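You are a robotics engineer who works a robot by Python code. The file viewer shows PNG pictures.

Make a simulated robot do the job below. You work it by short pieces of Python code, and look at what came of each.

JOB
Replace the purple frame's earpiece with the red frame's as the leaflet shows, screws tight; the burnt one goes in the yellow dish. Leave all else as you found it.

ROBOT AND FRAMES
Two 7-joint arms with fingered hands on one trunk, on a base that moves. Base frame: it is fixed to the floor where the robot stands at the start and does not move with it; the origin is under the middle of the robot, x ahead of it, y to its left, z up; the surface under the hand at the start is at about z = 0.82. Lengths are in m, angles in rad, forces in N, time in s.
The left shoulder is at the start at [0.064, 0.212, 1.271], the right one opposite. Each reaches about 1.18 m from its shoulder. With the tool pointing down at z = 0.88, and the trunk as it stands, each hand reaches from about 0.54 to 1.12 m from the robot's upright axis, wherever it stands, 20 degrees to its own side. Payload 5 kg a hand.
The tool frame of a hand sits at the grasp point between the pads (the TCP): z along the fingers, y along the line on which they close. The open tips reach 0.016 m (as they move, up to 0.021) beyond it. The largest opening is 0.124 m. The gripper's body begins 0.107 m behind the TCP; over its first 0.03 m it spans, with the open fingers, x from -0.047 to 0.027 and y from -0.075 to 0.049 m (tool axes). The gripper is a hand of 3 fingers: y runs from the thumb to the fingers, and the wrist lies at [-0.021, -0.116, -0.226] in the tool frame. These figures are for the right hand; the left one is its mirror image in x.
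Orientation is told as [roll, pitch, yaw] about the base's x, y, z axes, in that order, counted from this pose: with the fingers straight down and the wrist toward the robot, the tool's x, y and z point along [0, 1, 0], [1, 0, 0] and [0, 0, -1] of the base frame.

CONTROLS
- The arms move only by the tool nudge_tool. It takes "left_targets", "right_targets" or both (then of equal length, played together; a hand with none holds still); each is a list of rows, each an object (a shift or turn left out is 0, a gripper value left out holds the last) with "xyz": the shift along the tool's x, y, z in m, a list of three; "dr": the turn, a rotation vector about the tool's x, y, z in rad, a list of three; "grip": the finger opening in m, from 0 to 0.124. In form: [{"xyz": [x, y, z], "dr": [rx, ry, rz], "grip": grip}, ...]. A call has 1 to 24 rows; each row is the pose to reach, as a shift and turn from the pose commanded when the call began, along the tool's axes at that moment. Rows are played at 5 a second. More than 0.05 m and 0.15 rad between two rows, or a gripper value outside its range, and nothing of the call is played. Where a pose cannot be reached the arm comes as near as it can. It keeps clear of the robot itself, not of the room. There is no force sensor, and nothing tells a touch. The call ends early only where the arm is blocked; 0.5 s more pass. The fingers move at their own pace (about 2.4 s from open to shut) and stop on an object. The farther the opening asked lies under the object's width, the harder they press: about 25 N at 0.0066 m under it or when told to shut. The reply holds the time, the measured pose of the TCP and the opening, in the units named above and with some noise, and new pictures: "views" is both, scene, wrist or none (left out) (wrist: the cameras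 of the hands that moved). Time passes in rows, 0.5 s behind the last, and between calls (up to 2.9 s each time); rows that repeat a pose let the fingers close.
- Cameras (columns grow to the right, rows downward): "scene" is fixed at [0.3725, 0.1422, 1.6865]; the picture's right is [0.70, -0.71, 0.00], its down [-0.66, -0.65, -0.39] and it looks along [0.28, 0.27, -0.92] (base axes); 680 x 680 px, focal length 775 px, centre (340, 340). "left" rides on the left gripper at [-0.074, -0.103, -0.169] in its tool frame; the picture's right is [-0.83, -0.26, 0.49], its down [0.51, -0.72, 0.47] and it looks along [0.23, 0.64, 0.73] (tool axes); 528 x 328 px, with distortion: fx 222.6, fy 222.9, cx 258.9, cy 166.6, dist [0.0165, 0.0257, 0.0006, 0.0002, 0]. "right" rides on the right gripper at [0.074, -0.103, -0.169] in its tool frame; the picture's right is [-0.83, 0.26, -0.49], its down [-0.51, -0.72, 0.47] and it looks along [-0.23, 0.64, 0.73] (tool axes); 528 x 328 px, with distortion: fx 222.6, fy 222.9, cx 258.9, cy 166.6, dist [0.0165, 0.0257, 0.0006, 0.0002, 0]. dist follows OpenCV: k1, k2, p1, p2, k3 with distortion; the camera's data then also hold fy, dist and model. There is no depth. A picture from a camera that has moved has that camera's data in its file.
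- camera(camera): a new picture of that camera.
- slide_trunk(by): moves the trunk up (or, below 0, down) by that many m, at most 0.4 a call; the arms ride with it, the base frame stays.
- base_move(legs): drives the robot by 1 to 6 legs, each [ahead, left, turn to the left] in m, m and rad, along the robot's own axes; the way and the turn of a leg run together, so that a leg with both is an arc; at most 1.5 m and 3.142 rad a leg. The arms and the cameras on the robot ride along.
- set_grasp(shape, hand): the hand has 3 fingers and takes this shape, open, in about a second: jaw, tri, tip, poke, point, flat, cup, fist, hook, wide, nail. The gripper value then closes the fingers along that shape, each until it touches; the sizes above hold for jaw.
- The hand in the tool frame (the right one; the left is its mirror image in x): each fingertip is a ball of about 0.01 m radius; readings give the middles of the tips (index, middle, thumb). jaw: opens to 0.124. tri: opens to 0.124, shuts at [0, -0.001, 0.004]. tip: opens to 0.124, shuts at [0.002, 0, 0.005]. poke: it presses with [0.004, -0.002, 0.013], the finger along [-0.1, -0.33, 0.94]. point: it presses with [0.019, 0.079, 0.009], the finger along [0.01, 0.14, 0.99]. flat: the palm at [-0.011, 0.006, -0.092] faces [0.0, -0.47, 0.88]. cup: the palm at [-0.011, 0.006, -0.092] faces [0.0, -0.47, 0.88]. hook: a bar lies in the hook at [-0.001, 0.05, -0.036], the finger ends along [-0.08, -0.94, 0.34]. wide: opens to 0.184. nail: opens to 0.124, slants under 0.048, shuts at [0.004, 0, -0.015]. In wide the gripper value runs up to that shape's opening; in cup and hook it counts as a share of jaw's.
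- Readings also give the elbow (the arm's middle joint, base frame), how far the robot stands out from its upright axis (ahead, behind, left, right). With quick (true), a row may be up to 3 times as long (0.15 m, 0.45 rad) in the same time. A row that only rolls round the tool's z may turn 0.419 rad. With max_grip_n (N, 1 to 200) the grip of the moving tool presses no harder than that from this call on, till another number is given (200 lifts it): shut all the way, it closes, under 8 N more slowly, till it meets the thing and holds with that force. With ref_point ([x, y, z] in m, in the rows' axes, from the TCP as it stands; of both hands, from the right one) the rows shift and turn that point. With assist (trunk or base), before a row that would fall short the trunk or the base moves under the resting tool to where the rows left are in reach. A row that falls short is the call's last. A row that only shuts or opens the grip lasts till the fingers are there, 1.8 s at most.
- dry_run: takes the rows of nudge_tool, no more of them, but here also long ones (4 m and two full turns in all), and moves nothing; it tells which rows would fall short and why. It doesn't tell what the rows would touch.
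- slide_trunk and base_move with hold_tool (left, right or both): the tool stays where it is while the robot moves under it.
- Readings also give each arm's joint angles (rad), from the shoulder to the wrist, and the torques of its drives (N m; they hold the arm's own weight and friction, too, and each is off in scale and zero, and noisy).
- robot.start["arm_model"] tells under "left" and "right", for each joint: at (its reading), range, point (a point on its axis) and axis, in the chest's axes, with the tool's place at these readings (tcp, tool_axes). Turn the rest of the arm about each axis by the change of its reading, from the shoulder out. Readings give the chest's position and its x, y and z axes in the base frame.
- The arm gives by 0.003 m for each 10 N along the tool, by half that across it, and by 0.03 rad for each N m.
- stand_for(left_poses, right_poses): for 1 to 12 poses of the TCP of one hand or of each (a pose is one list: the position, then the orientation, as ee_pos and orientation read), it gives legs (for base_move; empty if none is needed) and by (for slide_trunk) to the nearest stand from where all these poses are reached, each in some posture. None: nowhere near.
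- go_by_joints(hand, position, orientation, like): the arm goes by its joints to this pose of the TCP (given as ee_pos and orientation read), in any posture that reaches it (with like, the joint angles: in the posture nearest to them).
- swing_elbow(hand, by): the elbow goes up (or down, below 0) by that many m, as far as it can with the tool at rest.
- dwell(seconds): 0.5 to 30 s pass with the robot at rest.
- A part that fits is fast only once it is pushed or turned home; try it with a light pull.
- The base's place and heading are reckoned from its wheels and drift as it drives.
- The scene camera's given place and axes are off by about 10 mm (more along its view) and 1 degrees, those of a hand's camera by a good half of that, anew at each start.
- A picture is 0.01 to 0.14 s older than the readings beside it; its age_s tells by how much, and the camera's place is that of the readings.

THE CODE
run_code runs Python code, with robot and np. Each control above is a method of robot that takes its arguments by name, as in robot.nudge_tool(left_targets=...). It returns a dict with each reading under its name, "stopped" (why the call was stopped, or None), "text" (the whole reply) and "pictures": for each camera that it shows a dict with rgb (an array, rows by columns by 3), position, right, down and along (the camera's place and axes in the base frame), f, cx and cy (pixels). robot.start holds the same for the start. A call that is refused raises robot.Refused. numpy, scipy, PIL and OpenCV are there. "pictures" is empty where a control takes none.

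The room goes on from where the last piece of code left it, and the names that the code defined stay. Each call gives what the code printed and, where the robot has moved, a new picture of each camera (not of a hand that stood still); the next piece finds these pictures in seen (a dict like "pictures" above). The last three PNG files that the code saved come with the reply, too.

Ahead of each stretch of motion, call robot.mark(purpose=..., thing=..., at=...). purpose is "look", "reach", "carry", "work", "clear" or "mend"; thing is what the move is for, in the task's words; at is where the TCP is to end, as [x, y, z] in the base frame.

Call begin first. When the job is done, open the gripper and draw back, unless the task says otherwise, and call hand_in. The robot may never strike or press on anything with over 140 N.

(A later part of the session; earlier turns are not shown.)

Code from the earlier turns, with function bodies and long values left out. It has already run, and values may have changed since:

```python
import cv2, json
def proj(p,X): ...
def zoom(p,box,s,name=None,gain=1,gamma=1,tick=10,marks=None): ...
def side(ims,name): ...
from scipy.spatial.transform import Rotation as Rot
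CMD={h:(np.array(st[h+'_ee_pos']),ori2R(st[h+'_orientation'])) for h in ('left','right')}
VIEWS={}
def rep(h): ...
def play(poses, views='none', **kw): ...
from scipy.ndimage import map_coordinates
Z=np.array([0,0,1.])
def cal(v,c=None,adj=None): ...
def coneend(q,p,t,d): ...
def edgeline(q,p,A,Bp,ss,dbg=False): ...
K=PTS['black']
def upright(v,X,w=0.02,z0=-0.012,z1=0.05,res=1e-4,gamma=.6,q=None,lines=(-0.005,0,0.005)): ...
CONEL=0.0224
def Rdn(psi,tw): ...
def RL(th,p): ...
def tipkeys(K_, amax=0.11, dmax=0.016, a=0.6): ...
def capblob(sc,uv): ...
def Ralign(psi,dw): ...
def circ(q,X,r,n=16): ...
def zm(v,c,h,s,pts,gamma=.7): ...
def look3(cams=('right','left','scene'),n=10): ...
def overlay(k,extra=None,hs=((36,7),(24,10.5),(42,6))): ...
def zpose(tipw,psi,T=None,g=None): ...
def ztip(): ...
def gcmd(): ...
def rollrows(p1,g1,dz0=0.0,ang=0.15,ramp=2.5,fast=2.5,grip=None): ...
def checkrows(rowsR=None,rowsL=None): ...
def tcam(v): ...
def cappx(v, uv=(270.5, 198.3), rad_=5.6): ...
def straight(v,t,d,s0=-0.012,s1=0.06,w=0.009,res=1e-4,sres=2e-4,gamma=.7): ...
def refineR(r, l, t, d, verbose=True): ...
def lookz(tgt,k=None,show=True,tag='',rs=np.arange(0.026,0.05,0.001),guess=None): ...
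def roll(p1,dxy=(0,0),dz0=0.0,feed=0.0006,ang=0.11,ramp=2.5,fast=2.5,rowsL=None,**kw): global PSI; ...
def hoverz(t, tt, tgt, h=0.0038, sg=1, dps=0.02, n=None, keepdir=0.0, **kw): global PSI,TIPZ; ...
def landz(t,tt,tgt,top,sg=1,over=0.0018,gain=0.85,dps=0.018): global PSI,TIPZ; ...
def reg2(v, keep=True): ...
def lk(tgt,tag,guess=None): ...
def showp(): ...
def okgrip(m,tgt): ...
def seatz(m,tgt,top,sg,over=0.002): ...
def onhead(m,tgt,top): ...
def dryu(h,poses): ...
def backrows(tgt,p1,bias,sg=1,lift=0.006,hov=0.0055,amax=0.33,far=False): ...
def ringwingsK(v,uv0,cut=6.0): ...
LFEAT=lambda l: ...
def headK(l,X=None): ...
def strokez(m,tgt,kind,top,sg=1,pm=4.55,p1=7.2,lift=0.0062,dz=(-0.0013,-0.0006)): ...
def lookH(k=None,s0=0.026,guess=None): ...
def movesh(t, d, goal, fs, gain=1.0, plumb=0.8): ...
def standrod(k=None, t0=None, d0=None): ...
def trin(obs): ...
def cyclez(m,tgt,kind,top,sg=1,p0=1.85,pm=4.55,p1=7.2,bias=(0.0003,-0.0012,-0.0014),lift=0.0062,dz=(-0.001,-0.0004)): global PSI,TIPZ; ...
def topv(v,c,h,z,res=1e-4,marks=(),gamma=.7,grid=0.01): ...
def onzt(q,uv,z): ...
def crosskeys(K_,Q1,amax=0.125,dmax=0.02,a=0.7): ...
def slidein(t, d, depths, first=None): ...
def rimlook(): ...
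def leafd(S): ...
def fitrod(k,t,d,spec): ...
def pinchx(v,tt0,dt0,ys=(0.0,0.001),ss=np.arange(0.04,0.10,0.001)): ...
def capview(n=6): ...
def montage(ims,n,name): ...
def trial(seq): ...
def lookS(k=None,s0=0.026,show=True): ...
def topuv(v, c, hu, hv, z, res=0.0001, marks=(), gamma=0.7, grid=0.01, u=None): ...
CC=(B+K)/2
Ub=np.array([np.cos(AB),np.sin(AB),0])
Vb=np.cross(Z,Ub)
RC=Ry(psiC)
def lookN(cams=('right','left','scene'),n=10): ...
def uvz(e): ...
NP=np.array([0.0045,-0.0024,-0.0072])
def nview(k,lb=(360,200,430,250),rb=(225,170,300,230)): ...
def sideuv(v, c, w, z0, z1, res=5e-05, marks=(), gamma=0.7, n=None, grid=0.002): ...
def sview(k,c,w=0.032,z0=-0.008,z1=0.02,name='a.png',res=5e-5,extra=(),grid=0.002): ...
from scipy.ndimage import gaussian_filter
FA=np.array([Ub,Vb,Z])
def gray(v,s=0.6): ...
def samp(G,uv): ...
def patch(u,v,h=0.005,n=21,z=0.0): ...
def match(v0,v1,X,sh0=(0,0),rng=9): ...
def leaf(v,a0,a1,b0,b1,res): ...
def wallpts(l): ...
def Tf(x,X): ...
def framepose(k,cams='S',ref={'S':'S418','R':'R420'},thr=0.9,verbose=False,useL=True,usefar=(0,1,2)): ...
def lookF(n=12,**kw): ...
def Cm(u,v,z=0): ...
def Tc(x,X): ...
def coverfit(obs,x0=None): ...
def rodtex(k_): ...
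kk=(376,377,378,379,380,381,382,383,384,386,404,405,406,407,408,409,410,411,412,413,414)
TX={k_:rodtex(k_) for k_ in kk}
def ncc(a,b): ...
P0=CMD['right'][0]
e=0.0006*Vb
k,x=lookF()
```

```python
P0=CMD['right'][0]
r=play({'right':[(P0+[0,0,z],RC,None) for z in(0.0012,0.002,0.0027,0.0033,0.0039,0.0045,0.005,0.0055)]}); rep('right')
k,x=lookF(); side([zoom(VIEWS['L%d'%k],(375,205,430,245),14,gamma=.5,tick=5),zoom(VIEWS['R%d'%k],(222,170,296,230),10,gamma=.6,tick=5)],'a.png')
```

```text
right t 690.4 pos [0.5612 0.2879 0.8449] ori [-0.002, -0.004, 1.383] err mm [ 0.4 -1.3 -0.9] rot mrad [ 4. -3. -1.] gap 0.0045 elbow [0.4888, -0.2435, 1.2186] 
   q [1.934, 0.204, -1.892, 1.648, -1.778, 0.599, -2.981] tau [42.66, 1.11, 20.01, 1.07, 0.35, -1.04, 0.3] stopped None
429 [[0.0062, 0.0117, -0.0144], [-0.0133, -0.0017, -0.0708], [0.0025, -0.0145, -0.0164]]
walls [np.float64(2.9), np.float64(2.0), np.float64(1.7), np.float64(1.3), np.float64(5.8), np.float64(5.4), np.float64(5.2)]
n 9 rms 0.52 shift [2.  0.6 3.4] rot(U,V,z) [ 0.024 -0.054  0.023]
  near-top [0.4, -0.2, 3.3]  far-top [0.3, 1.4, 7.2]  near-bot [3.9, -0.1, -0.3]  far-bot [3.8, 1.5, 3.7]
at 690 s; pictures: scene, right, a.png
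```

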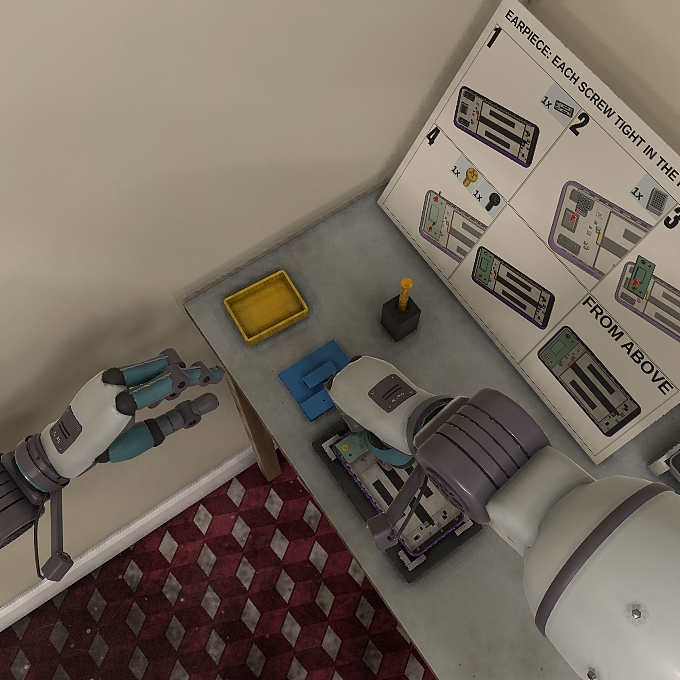

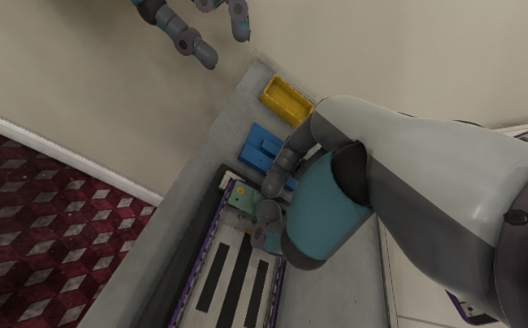

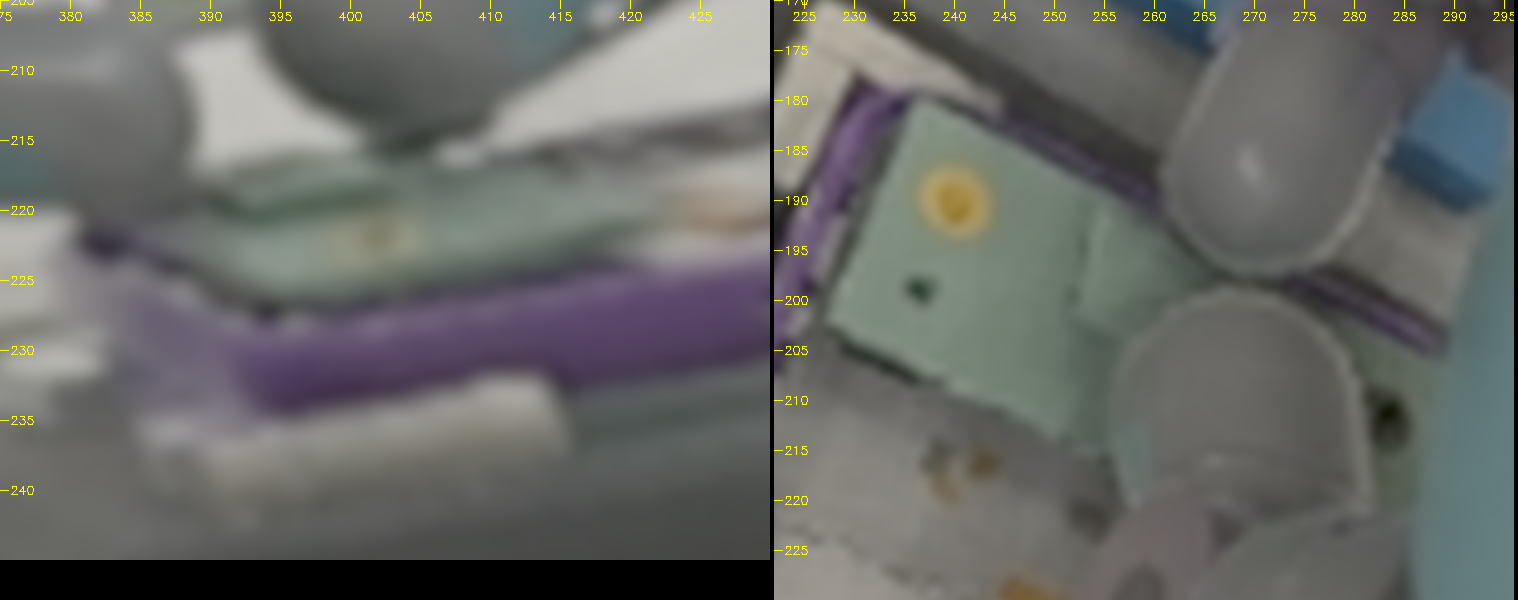

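```python
P0=CMD['right'][0]
r=play({'right':[(P0+a*1e-3*Vb+b*1e-3*Ub+[0,0,z*1e-3],RC,None) for a,b,z in((-0.5,0,0),(-1.0,-0.2,0.1),(-1.4,-0.4,0.2),(-1.0,-0.2,0.4),(-0.6,0.1,0.6),(-0.6,0,0.7))]}); rep('right')
k,x=lookF(); side([zoom(VIEWS['L%d'%k],(375,205,430,245),14,gamma=.5,tick=5),zoom(VIEWS['R%d'%k],(222,170,296,230),10,gamma=.6,tick=5)],'a.png')
```

```text
right t 691.8 pos [0.5638 0.2871 0.8461] ori [-0.002, -0.004, 1.383] err mm [ 3.1 -1.5 -0.4] rot mrad [ 4. -3. -1.] gap 0.0045 elbow [0.4874, -0.2431, 1.2156] 
   q [1.934, 0.206, -1.89, 1.648, -1.775, 0.6, -2.985] tau [42.93, -0.34, 19.7, 0.39, 0.29, -1.24, 0.32] stopped None
430 [[0.0062, 0.0117, -0.0144], [-0.0133, -0.0017, -0.0708], [0.0039, -0.0146, -0.0161]]
walls [np.float64(3.9), np.float64(2.6), np.float64(2.2), np.float64(1.6), np.float64(6.5), np.float64(5.9), np.float64(5.5)]
n 9 rms 0.53 shift [2.  0.2 3.9] rot(U,V,z) [ 0.032 -0.055  0.015]
  near-top [1.0, -0.3, 4.4]  far-top [0.9, 0.7, 8.4]  near-bot [3.3, -0.2, -0.4]  far-bot [3.2, 0.8, 3.6]
at 692 s; pictures: scene, a.png
```

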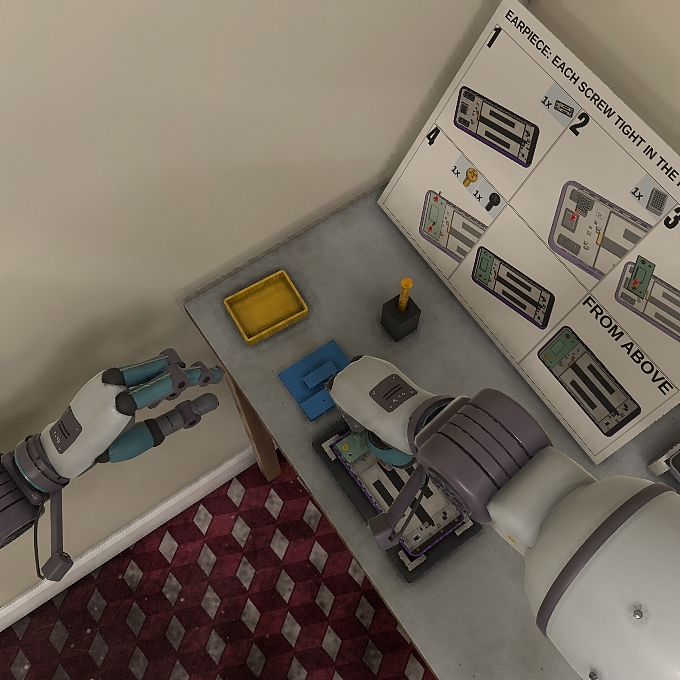

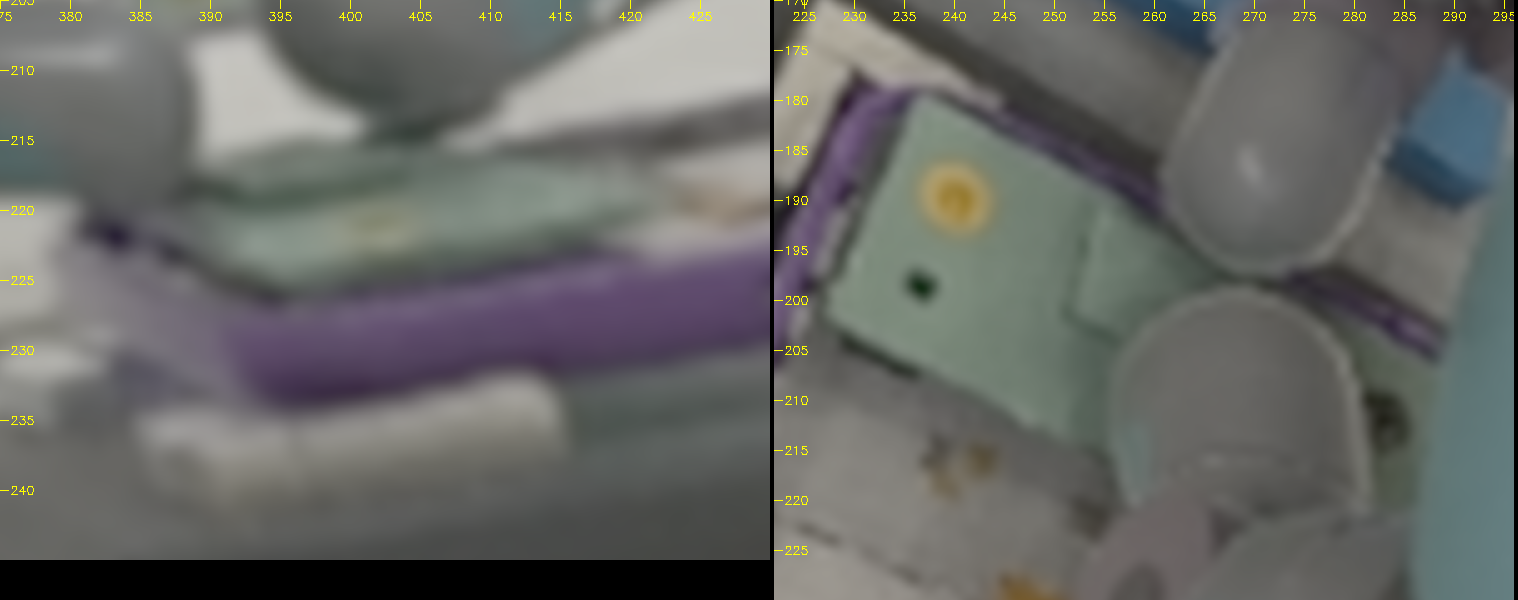

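```python
def about(pt,dpsi=0,sh=(0,0,0),rv=(0,0,0),fs=(0.3,0.65,1.0),g=None):
    # turn the commanded pose about the tool point pt (yaw and bench-axis tilts) and shift it by (u,v,z) mm
    P0,R0_=CMD['right']; c=P0+R0_@np.array(pt); w=np.array(rv)@FA+dpsi*Z; out=[]
    for f in fs: R_=Rot.from_rotvec(w*f).as_matrix()@R0_; out.append((c+f*1e-3*(np.array(sh)@FA)-R_@np.array(pt),R_,g))
    return out
r=play({'right':about(NP,-0.03,(-1.0,-0.1,-0.6),fs=(0.2,0.45,0.7,0.9,1.0))}); rep('right')
k,x=lookF(); side([zoom(VIEWS['L%d'%k],(375,205,430,245),14,gamma=.5,tick=5),zoom(VIEWS['R%d'%k],(222,170,296,230),10,gamma=.6,tick=5)],'a.png')
```

```text
right t 693.0 pos [0.5631 0.2884 0.8444] ori [0.0, -0.002, 1.358] err mm [ 3.3 -0.2 -1.5] rot mrad [ 2. -0.  4.] gap 0.0045 elbow [0.4874, -0.2431, 1.2156] 
   q [1.934, 0.206, -1.892, 1.656, -1.815, 0.604, -2.925] tau [44.08, 0.21, 19.86, 0.66, 0.38, -1.1, 0.27] stopped None
431 [[0.0062, 0.0117, -0.0144], [-0.0133, -0.0017, -0.0708], [0.0027, -0.0146, -0.016]]
walls [np.float64(3.4), np.float64(2.1), np.float64(1.7), np.float64(1.2), np.float64(5.8), np.float64(5.4), np.float64(5.1)]
n 9 rms 0.62 shift [0.8 0.4 3.6] rot(U,V,z) [ 0.029 -0.053  0.013]
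  near-top [-0.0, -0.0, 3.8]  far-top [-0.1, 0.9, 7.6]  near-bot [2.1, 0.1, -0.4]  far-bot [2.0, 1.0, 3.4]
at 693 s; pictures: scene, a.png
```

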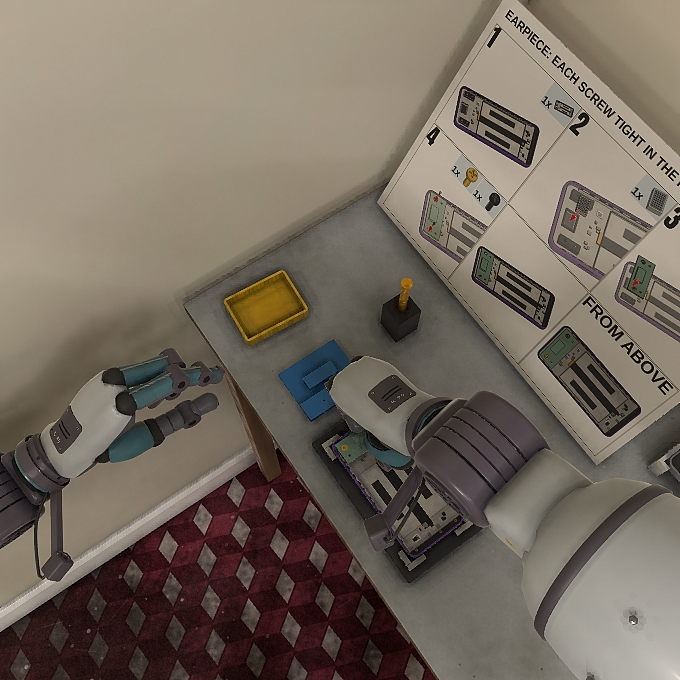

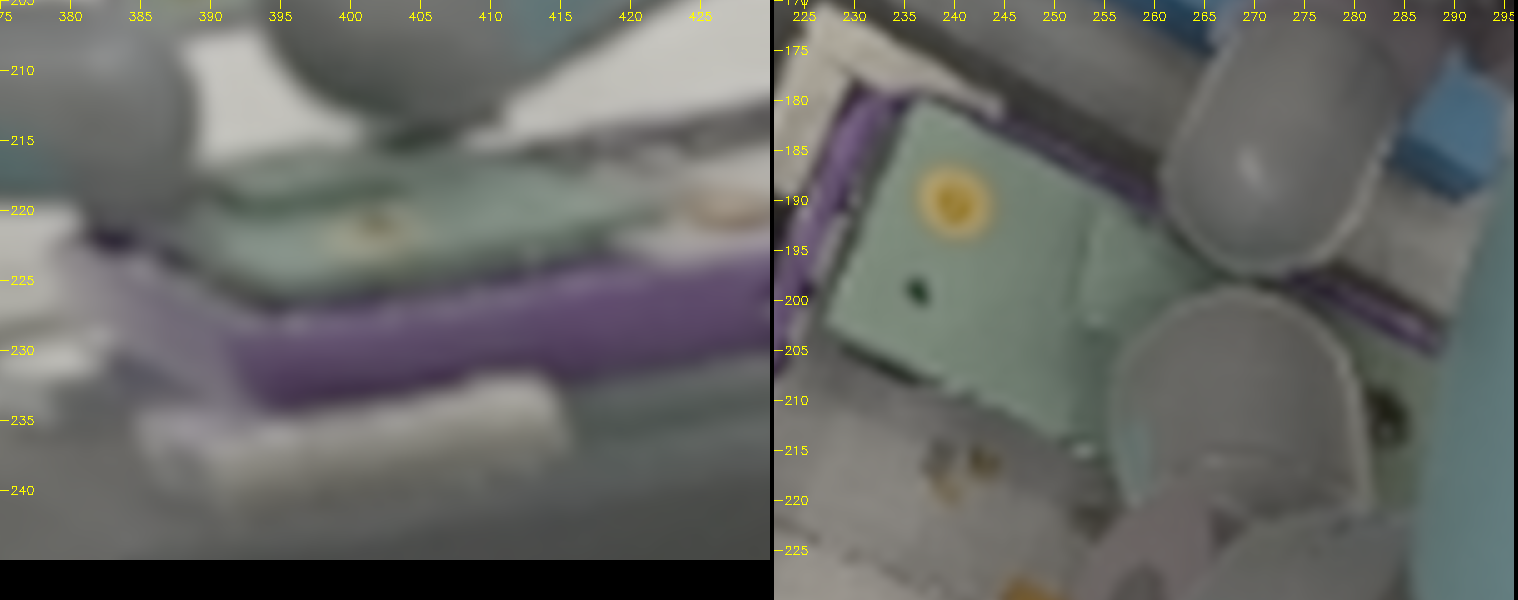

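```python
r=play({'right':about(NP,-0.03,(-0.2,-0.5,-0.3),fs=(0.2,0.45,0.7,0.9,1.0))}); rep('right')
k,x=lookF(); side([zoom(VIEWS['L%d'%k],(375,205,430,245),14,gamma=.5,tick=5),zoom(VIEWS['R%d'%k],(222,170,296,230),10,gamma=.6,tick=5)],'a.png')
```

```text
right t 694.5 pos [0.5632 0.2879 0.8465] ori [0.004, -0.001, 1.322] err mm [ 3.7 -0.1  0.9] rot mrad [ 2.  4. -2.] gap 0.0045 elbow [0.4861, -0.2437, 1.2155] 
   q [1.932, 0.208, -1.89, 1.669, -1.864, 0.613, -2.85] tau [42.67, 0.32, 19.38, 0.0, 0.18, -1.07, 0.27] stopped None
432 [[0.0062, 0.0117, -0.0144], [-0.0133, -0.0017, -0.0708], [0.0027, -0.0146, -0.016]]
walls [np.float64(6.4), np.float64(4.7), np.float64(3.6), np.float64(2.6), np.float64(3.7), np.float64(2.3), np.float64(1.7)]
n 9 rms 0.66 shift [-0.7  0.4  3.2] rot(U,V,z) [0.051 0.014 0.002]
  near-top [-0.9, 0.4, 7.6]  far-top [-0.9, 0.6, 6.6]  near-bot [-0.6, 0.6, -0.1]  far-bot [-0.6, 0.8, -1.1]
at 694 s; pictures: scene, a.png
```

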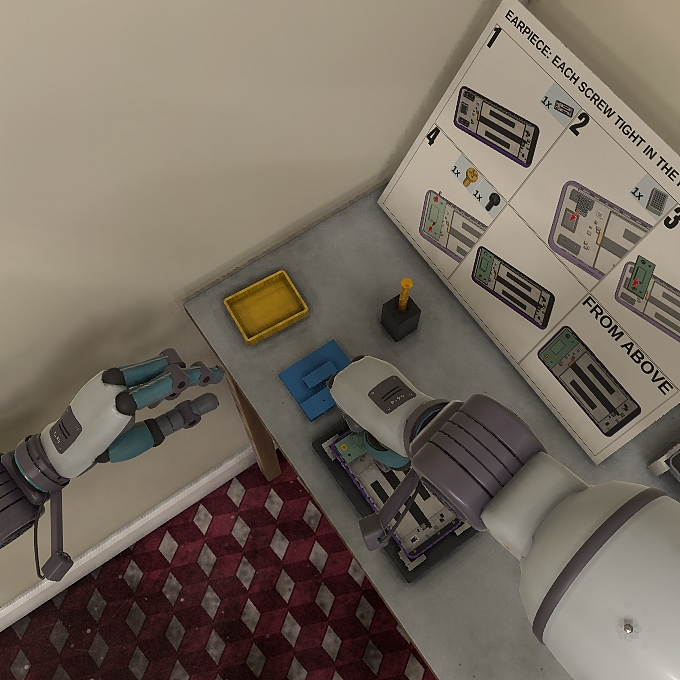

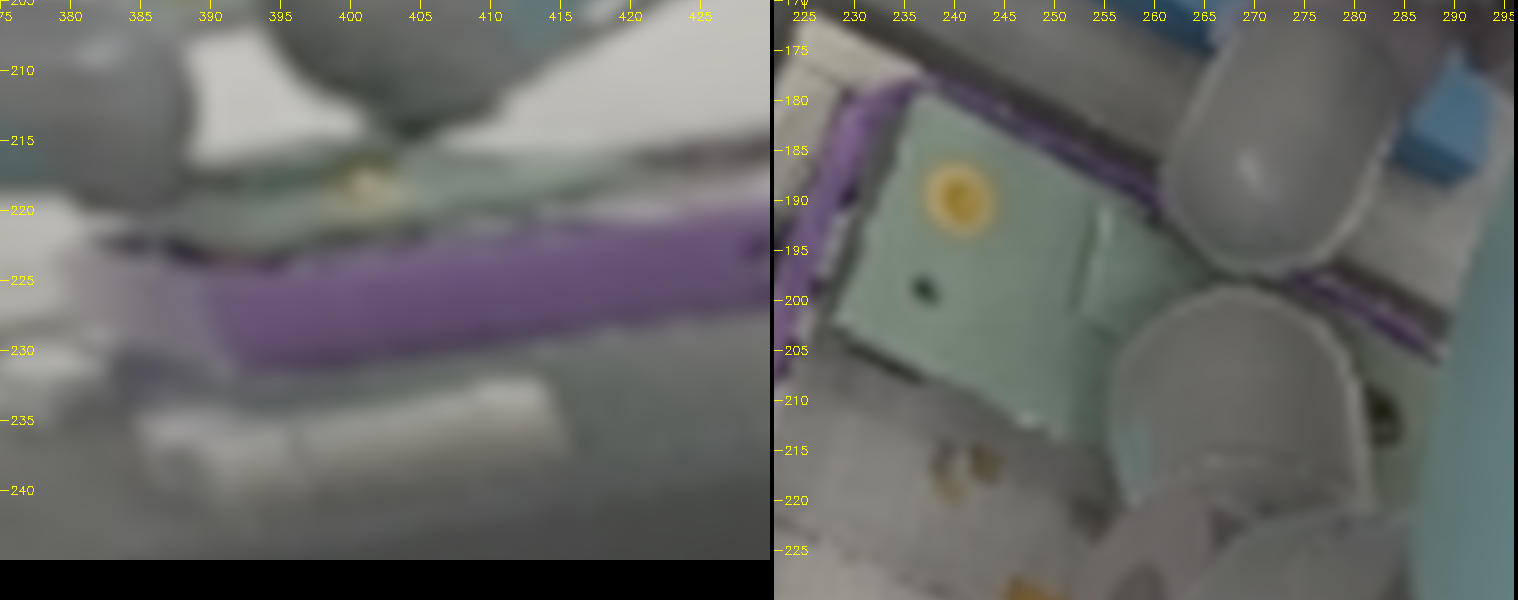

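```python
r=play({'right':about(NP,0.02,(0.8,-0.6,-1.6),fs=(0.35,0.75,1.0))}); rep('right')
k,x=lookF()
```

```text
right t 695.2 pos [0.561  0.2852 0.8442] ori [0.0, -0.002, 1.345] err mm [ 0.8 -2.1  0.2] rot mrad [ 2. -0.  1.] gap 0.0045 elbow [0.4857, -0.2433, 1.2195] 
   q [1.934, 0.206, -1.902, 1.66, -1.831, 0.597, -2.896] tau [43.13, 1.02, 19.43, 0.17, 0.38, -0.9, 0.42] stopped None
433 [[0.0062, 0.0117, -0.0144], [-0.0133, -0.0017, -0.0708], [0.0027, -0.0146, -0.016]]
walls [np.float64(4.5), np.float64(3.3), np.float64(2.6), np.float64(1.9), np.float64(1.6), np.float64(1.1), np.float64(0.6)]
n 9 rms 0.76 shift [-0.9 -0.6  2. ] rot(U,V,z) [0.034 0.021 0.006]
  near-top [-1.4, -0.8, 5.3]  far-top [-1.4, -0.3, 3.8]  near-bot [-0.5, -0.7, 0.2]  far-bot [-0.5, -0.2, -1.3]
at 695 s; pictures: scene
```

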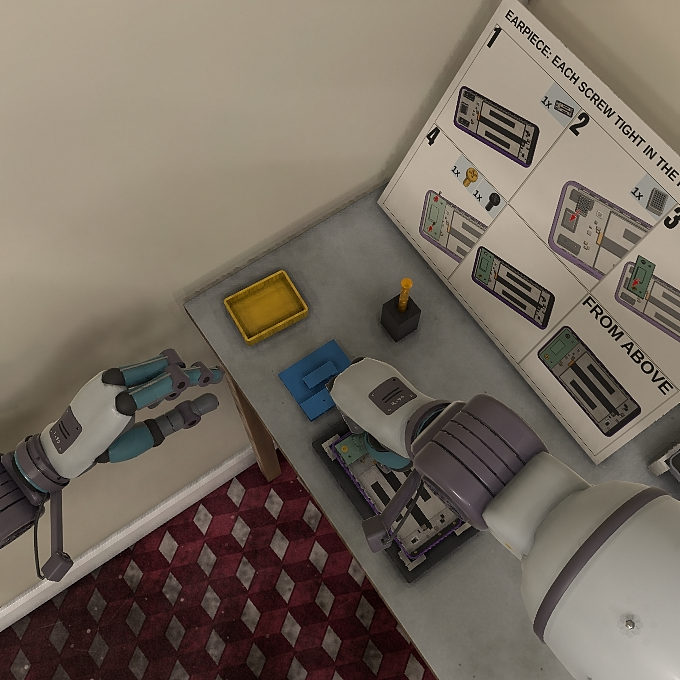

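```python
r=play({'right':about(NP,0.0,(1.4,0.2,0.2),fs=(0.5,1.0))}); rep('right')
k,x=lookF()
```

```text
right t 695.8 pos [0.5636 0.2861 0.8443] ori [0.0, -0.002, 1.343] err mm [ 2.  -1.2  0.1] rot mrad [ 2. -0. -1.] gap 0.0045 elbow [0.4857, -0.2433, 1.2195] 
   q [1.934, 0.206, -1.902, 1.656, -1.827, 0.597, -2.901] tau [43.64, -0.28, 20.29, 0.99, 0.35, -1.21, 0.5] stopped None
434 [[0.0062, 0.0117, -0.0144], [-0.0133, -0.0017, -0.0708], [0.0043, -0.0148, -0.0165]]
walls [np.float64(4.3), np.float64(2.9), np.float64(2.3), np.float64(1.5), np.float64(2.0), np.float64(1.4), np.float64(0.8)]
n 9 rms 0.46 shift [-0.1 -0.7  1.8] rot(U,V,z) [ 0.036  0.012 -0.005]
  near-top [0.3, -0.5, 4.9]  far-top [0.3, -0.8, 4.1]  near-bot [-0.5, -0.4, -0.4]  far-bot [-0.5, -0.7, -1.2]
at 696 s; pictures: scene
```

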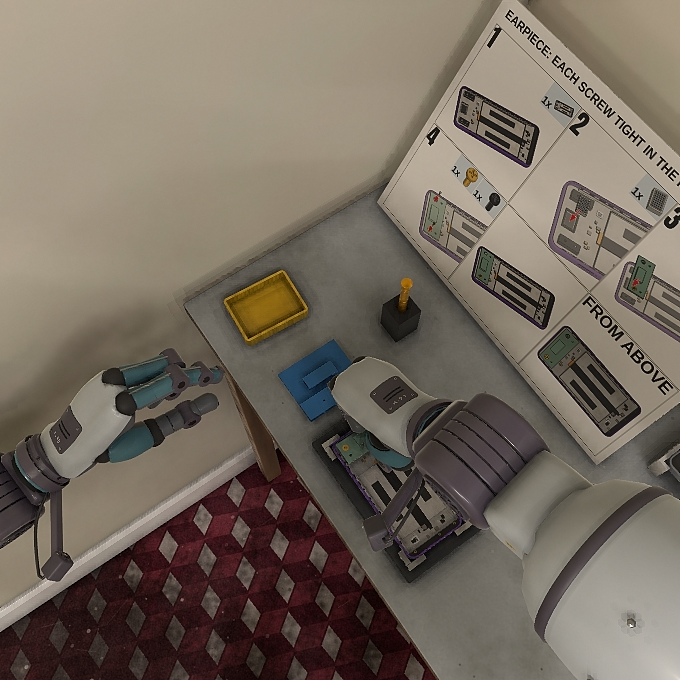

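```python
r=play({'right':about(NP,0.0,(-0.2,0.3,-4.6),fs=(0.2,0.5,0.8,1.0))}); rep('right')
k,x=lookF(); side([zoom(VIEWS['L%d'%k],(375,205,430,245),14,gamma=.5,tick=5),zoom(VIEWS['R%d'%k],(222,170,296,230),10,gamma=.6,tick=5)],'a.png')
```

```text
right t 696.9 pos [0.5628 0.2864 0.8392] ori [0.002, -0.002, 1.343] err mm [ 1.4 -1.2 -0.4] rot mrad [ 2.  1. -1.] gap 0.0045 elbow [0.4868, -0.2412, 1.2169] 
   q [1.927, 0.201, -1.904, 1.649, -1.831, 0.593, -2.901] tau [43.79, 0.65, 19.75, 0.49, 0.05, -1.09, 0.28] stopped None
435 [[0.0062, 0.0117, -0.0144], [-0.0133, -0.0017, -0.0708], [0.0043, -0.0148, -0.0165]]
walls [np.float64(0.1), np.float64(0.0), np.float64(-0.1), np.float64(-0.2), np.float64(-0.3), np.float64(-0.4), np.float64(-0.2)]
n 9 rms 0.58 shift [-0.1  0.  -0.2] rot(U,V,z) [ 0.003  0.003 -0.005]
  near-top [0.3, 0.2, 0.2]  far-top [0.3, -0.2, -0.0]  near-bot [-0.5, 0.2, -0.3]  far-bot [-0.5, -0.2, -0.5]
at 697 s; pictures: scene, right, a.png
```

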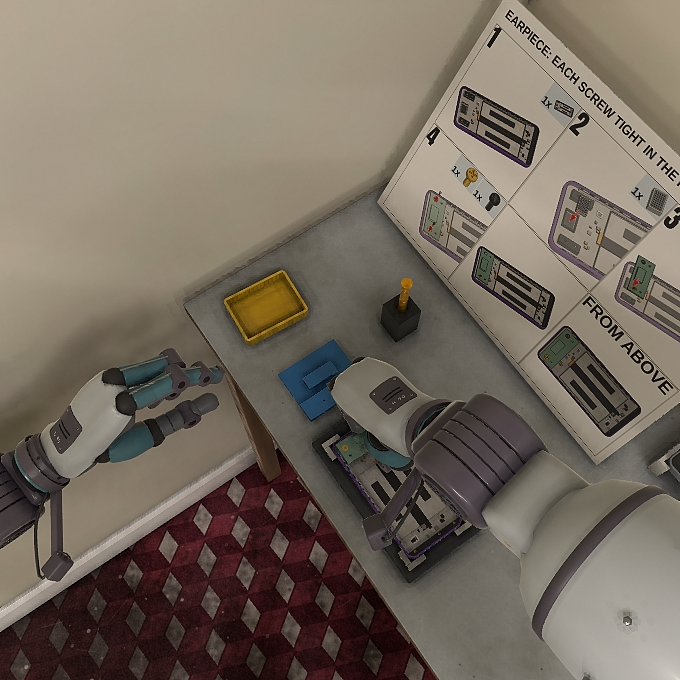

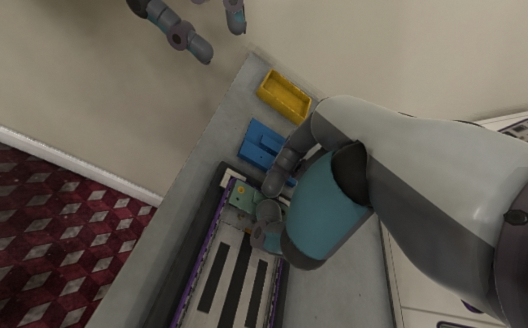

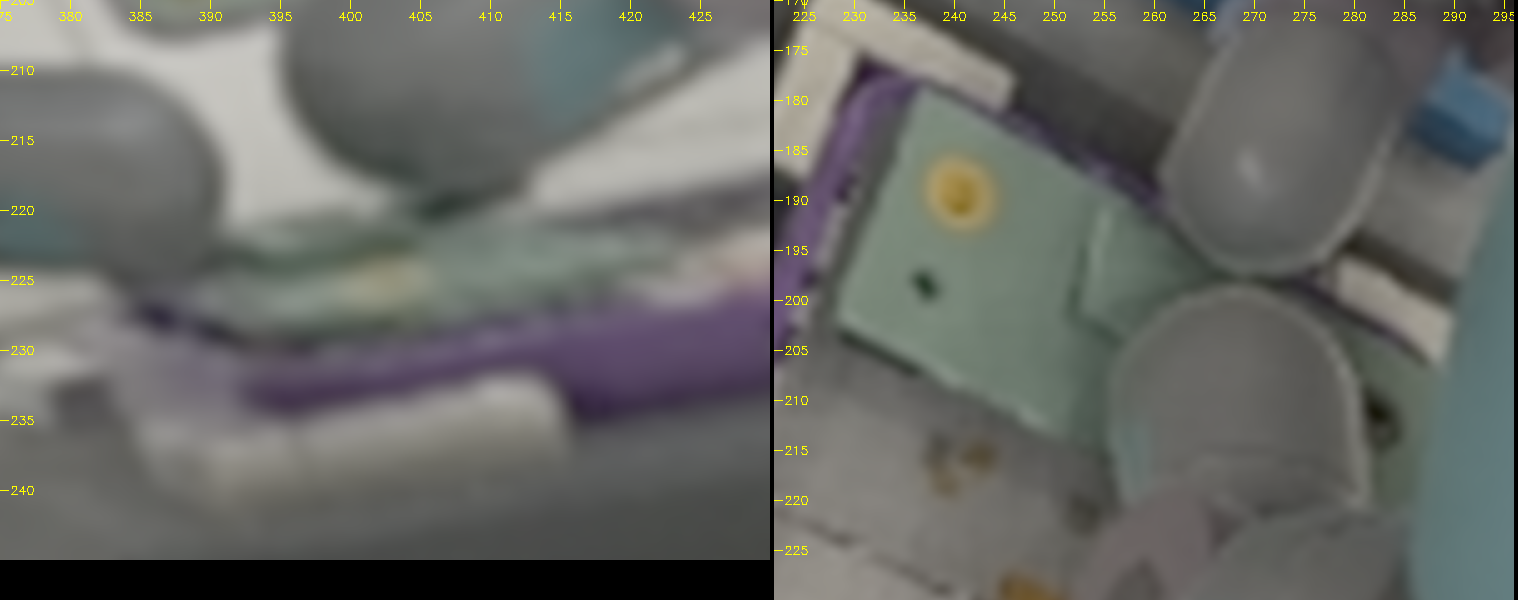

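```python
def rectncc(v0,v1,X,A,rng=0.003,T=None):
    # shift (along the axes A) that brings the flat patch X of view v0 onto view v1
    G0,G1=gray(v0,0.4),gray(v1,0.4); t=samp(G0,proj(cal(v0),X)); t=(t-t.mean())/t.std(); X1=X if T is None else T(X); q=cal(v1)
    def sc(s): a=samp(G1,proj(q,X1+np.array(s)*1e-3@A)); return ((a-a.mean())/(a.std()+1e-6)*t).mean()
    g=np.arange(-rng*1e3,rng*1e3+.1,0.5); S=np.array([[sc((a,b)) for b in g] for a in g]); i,j=np.unravel_index(S.argmax(),S.shape)
    from scipy.optimize import minimize
    o=minimize(lambda s:-sc(s),[g[i],g[j]],method='Nelder-Mead',options=dict(xatol=0.005,initial_simplex=np.array([[g[i],g[j]],[g[i]+.3,g[j]],[g[i],g[j]+.3]]))); return np.round(o.x,2),round(-o.fun,2)
def cpatch(u,v,hu,hv,z=0): a=np.linspace(-hu,hu,25); b=np.linspace(-hv,hv,25); return (CC+1e-3*((u+a)[:,None,None]*Ub+(v+b)[None,:,None]*Vb+z*Z)).reshape(-1,3)
STAT={'brk near-top':cpatch(-40,2,5,7,-4.5),'brk near-top2':cpatch(-24,17,6,5,-4.5),'hole1':cpatch(-9,64,4,4,-13.7),'holder corner':cpatch(-48,25,5,5,-9)}
FRM={'strip top':cpatch(-19,-49,6.5,6.5,-6.2),'strip bot':cpatch(-19,-96,6.5,6.5,-6.2),'caps':cpatch(-14,-22,4,4,-6.2)}
for v0,v1 in(('S423','S435'),('R423','R435')):
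    print(v1)
    for nm,X in {**STAT,**FRM}.items(): print('  ',nm,*rectncc(v0,v1,X,FA[:2]))
    for nm,X in {'brass ring':cpatch(-24,0,4.5,4.5),'pin hole':cpatch(-24,-10,3,3),'near-right corner':cpatch(-30,-15.5,2.5,2.5),'block corner':cpatch(-11,-6,3,3,2)}.items(): print('  ',nm,*rectncc(v0,v1,X,FA[:2],T=lambda X:X+[0,0,0.0013]))
montage([topuv('R423',CC-0.0035*Vb,0.04,0.024,0.8417,1e-4,u=Ub,grid=0.005),topuv('R435',CC-0.0035*Vb,0.04,0.024,0.843,1e-4,u=Ub,grid=0.005),topuv('S435',CC-0.0035*Vb,0.04,0.024,0.843,1e-4,u=Ub,grid=0.005)],3,'a.png')
montage([sideuv(l_,Cm(-31,0),0.026,-0.008,0.008,res=4e-5) for l_ in('L422','L435')],1,'b.png')
```

```text
S435
   brk near-top [0.06 0.03] 0.98
   brk near-top2 [0.04 0.08] 0.98
   hole1 [ 0.02 -0.01] 0.99
   holder corner [0.03 0.01] 1.0
   strip top [-0.11  0.09] 0.99
   strip bot [ 3.08 -3.33] 0.63
   caps [0.19 0.07] 0.96
   brass ring [0.34 0.69] 0.85
   pin hole [-0.03  0.09] 0.67
   near-right corner [-0.19  0.85] 0.87
   block corner [-2.88 -2.19] 0.39
R435
   brk near-top [-0.66  0.31] 0.99
   brk near-top2 [-1.04  0.22] 0.85
   hole1 [-0.4  -0.47] 0.96
   holder corner [-0.74  0.12] 0.99
   strip top [-0.74  0.37] 1.0
   strip bot [-0.95  0.48] 1.0
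   caps [-0.39  0.33] 0.99
   brass ring [-0.56 -0.12] 0.68
   pin hole [-0.58  0.57] 0.98
   near-right corner [-0.72  0.95] 0.96
   block corner [0.01 0.64] 0.94
at 697 s; pictures: a.png, b.png
```

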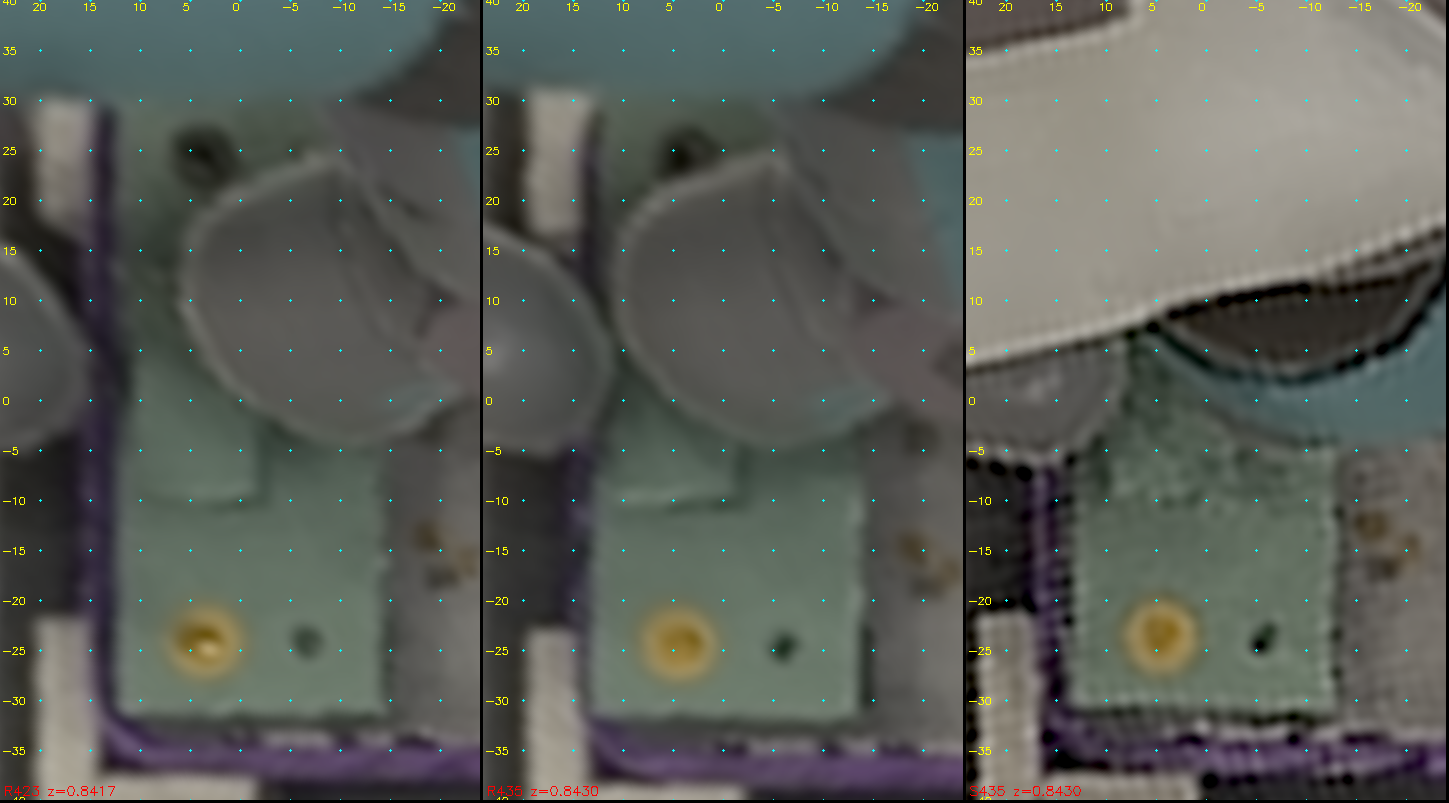

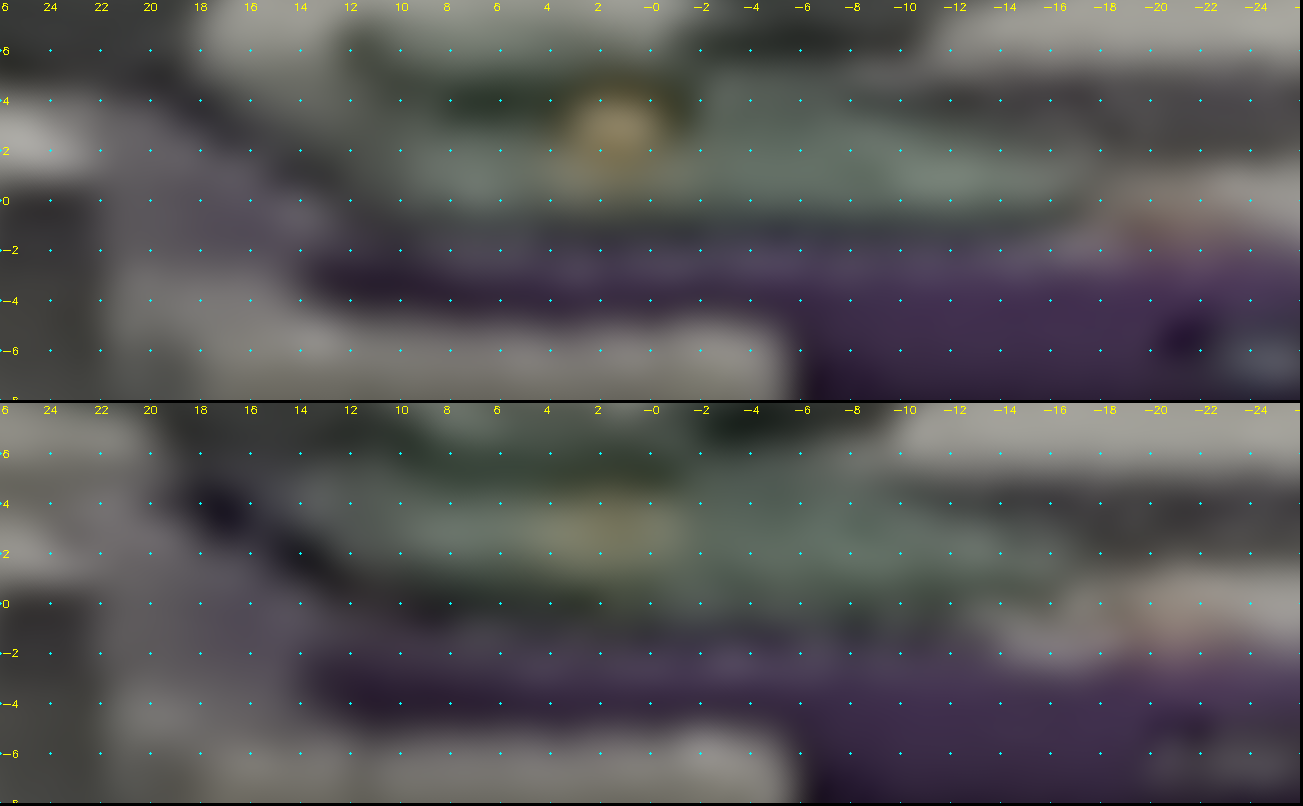

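```python
def relcover(k,h):
    out={}
    for c in 'SR':
        v0,v1=c+'423','%s%d'%(c,k)
        f=np.mean([rectncc(v0,v1,FRM[n],FA[:2],rng=0.002)[0] for n in('strip top','caps')],0); b=rectncc(v0,v1,STAT['brk near-top'],FA[:2],rng=0.002)[0]; T=lambda X:X+[0,0,h*1e-3]
        print(v1,'frame',np.round(f-b,2),'cover-frame:',*['%s %s %.2f'%(nm,np.round(r_[0]-f,2),r_[1]) for nm,r_ in[(nm,rectncc(v0,v1,X,FA[:2],rng=0.002,T=T)) for nm,X in({'corner':cpatch(-30,-15.5,2.5,2.5),'pin':cpatch(-24,-10,3,3),'block':cpatch(-11,-6,3,3,2),'black':cpatch(26.5,1,2.2,4.5)} if c=='R' else {'corner':cpatch(-30,-15.5,2.5,2.5),'ring':cpatch(-24,0,4.5,4.5)}).items()]])
relcover(435,1.3)
r=play({'right':about(NP,0.028,(0,0,0),fs=(0.4,0.8,1.0))}); rep('right')
k,x=lookF(); relcover(k,1.3)
montage([topuv('R423',CC-0.0035*Vb,0.04,0.024,0.8417,1e-4,u=Ub,grid=0.005),topuv('R%d'%k,CC-0.0035*Vb,0.04,0.024,0.843,1e-4,u=Ub,grid=0.005),topuv('S%d'%k,CC-0.0035*Vb,0.04,0.024,0.843,1e-4,u=Ub,grid=0.005)],3,'a.png')
```

```text
S435 frame [-0.02  0.05] cover-frame: corner [-0.23  0.77] 0.87 ring [0.3  0.61] 0.85
R435 frame [0.1  0.04] cover-frame: corner [-0.16  0.6 ] 0.96 pin [-0.02  0.22] 0.98 block [0.57 0.29] 0.94 black [ 0.58 -0.23] 0.98
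right t 697.9 pos [0.5642 0.2861 0.8396] ori [-0.001, -0.002, 1.369] err mm [ 2.8 -1.7 -0. ] rot mrad [ 2. -1. -3.] gap 0.0042 elbow [0.4868, -0.2419, 1.214] 
   q [1.929, 0.202, -1.904, 1.644, -1.794, 0.588, -2.957] tau [42.81, 0.91, 19.99, 0.22, 0.18, -0.96, 0.37] stopped None
436 [[0.0062, 0.0117, -0.0144], [-0.0133, -0.0017, -0.0708], [0.0043, -0.0148, -0.0165]]
walls [np.float64(-0.1), np.float64(-0.2), np.float64(-0.2), np.float64(-0.3), np.float64(-0.2), np.float64(-0.3), np.float64(-0.1)]
n 9 rms 0.49 shift [ 0.2 -0.6 -0.2] rot(U,V,z) [ 0.001 -0.001 -0.009]
  near-top [0.9, -0.2, -0.1]  far-top [0.9, -0.9, -0.1]  near-bot [-0.5, -0.2, -0.4]  far-bot [-0.5, -0.9, -0.3]
S436 frame [ 0.25 -0.38] cover-frame: corner [-0.58  1.1 ] 0.87 ring [-0.08  0.7 ] 0.70
R436 frame [ 0.47 -0.38] cover-frame: corner [-0.48  0.88] 0.97 pin [-0.55  0.44] 0.96 block [0.13 0.38] 0.94 black [ 0.39 -0.7 ] 0.98
at 698 s; pictures: scene, a.png
```

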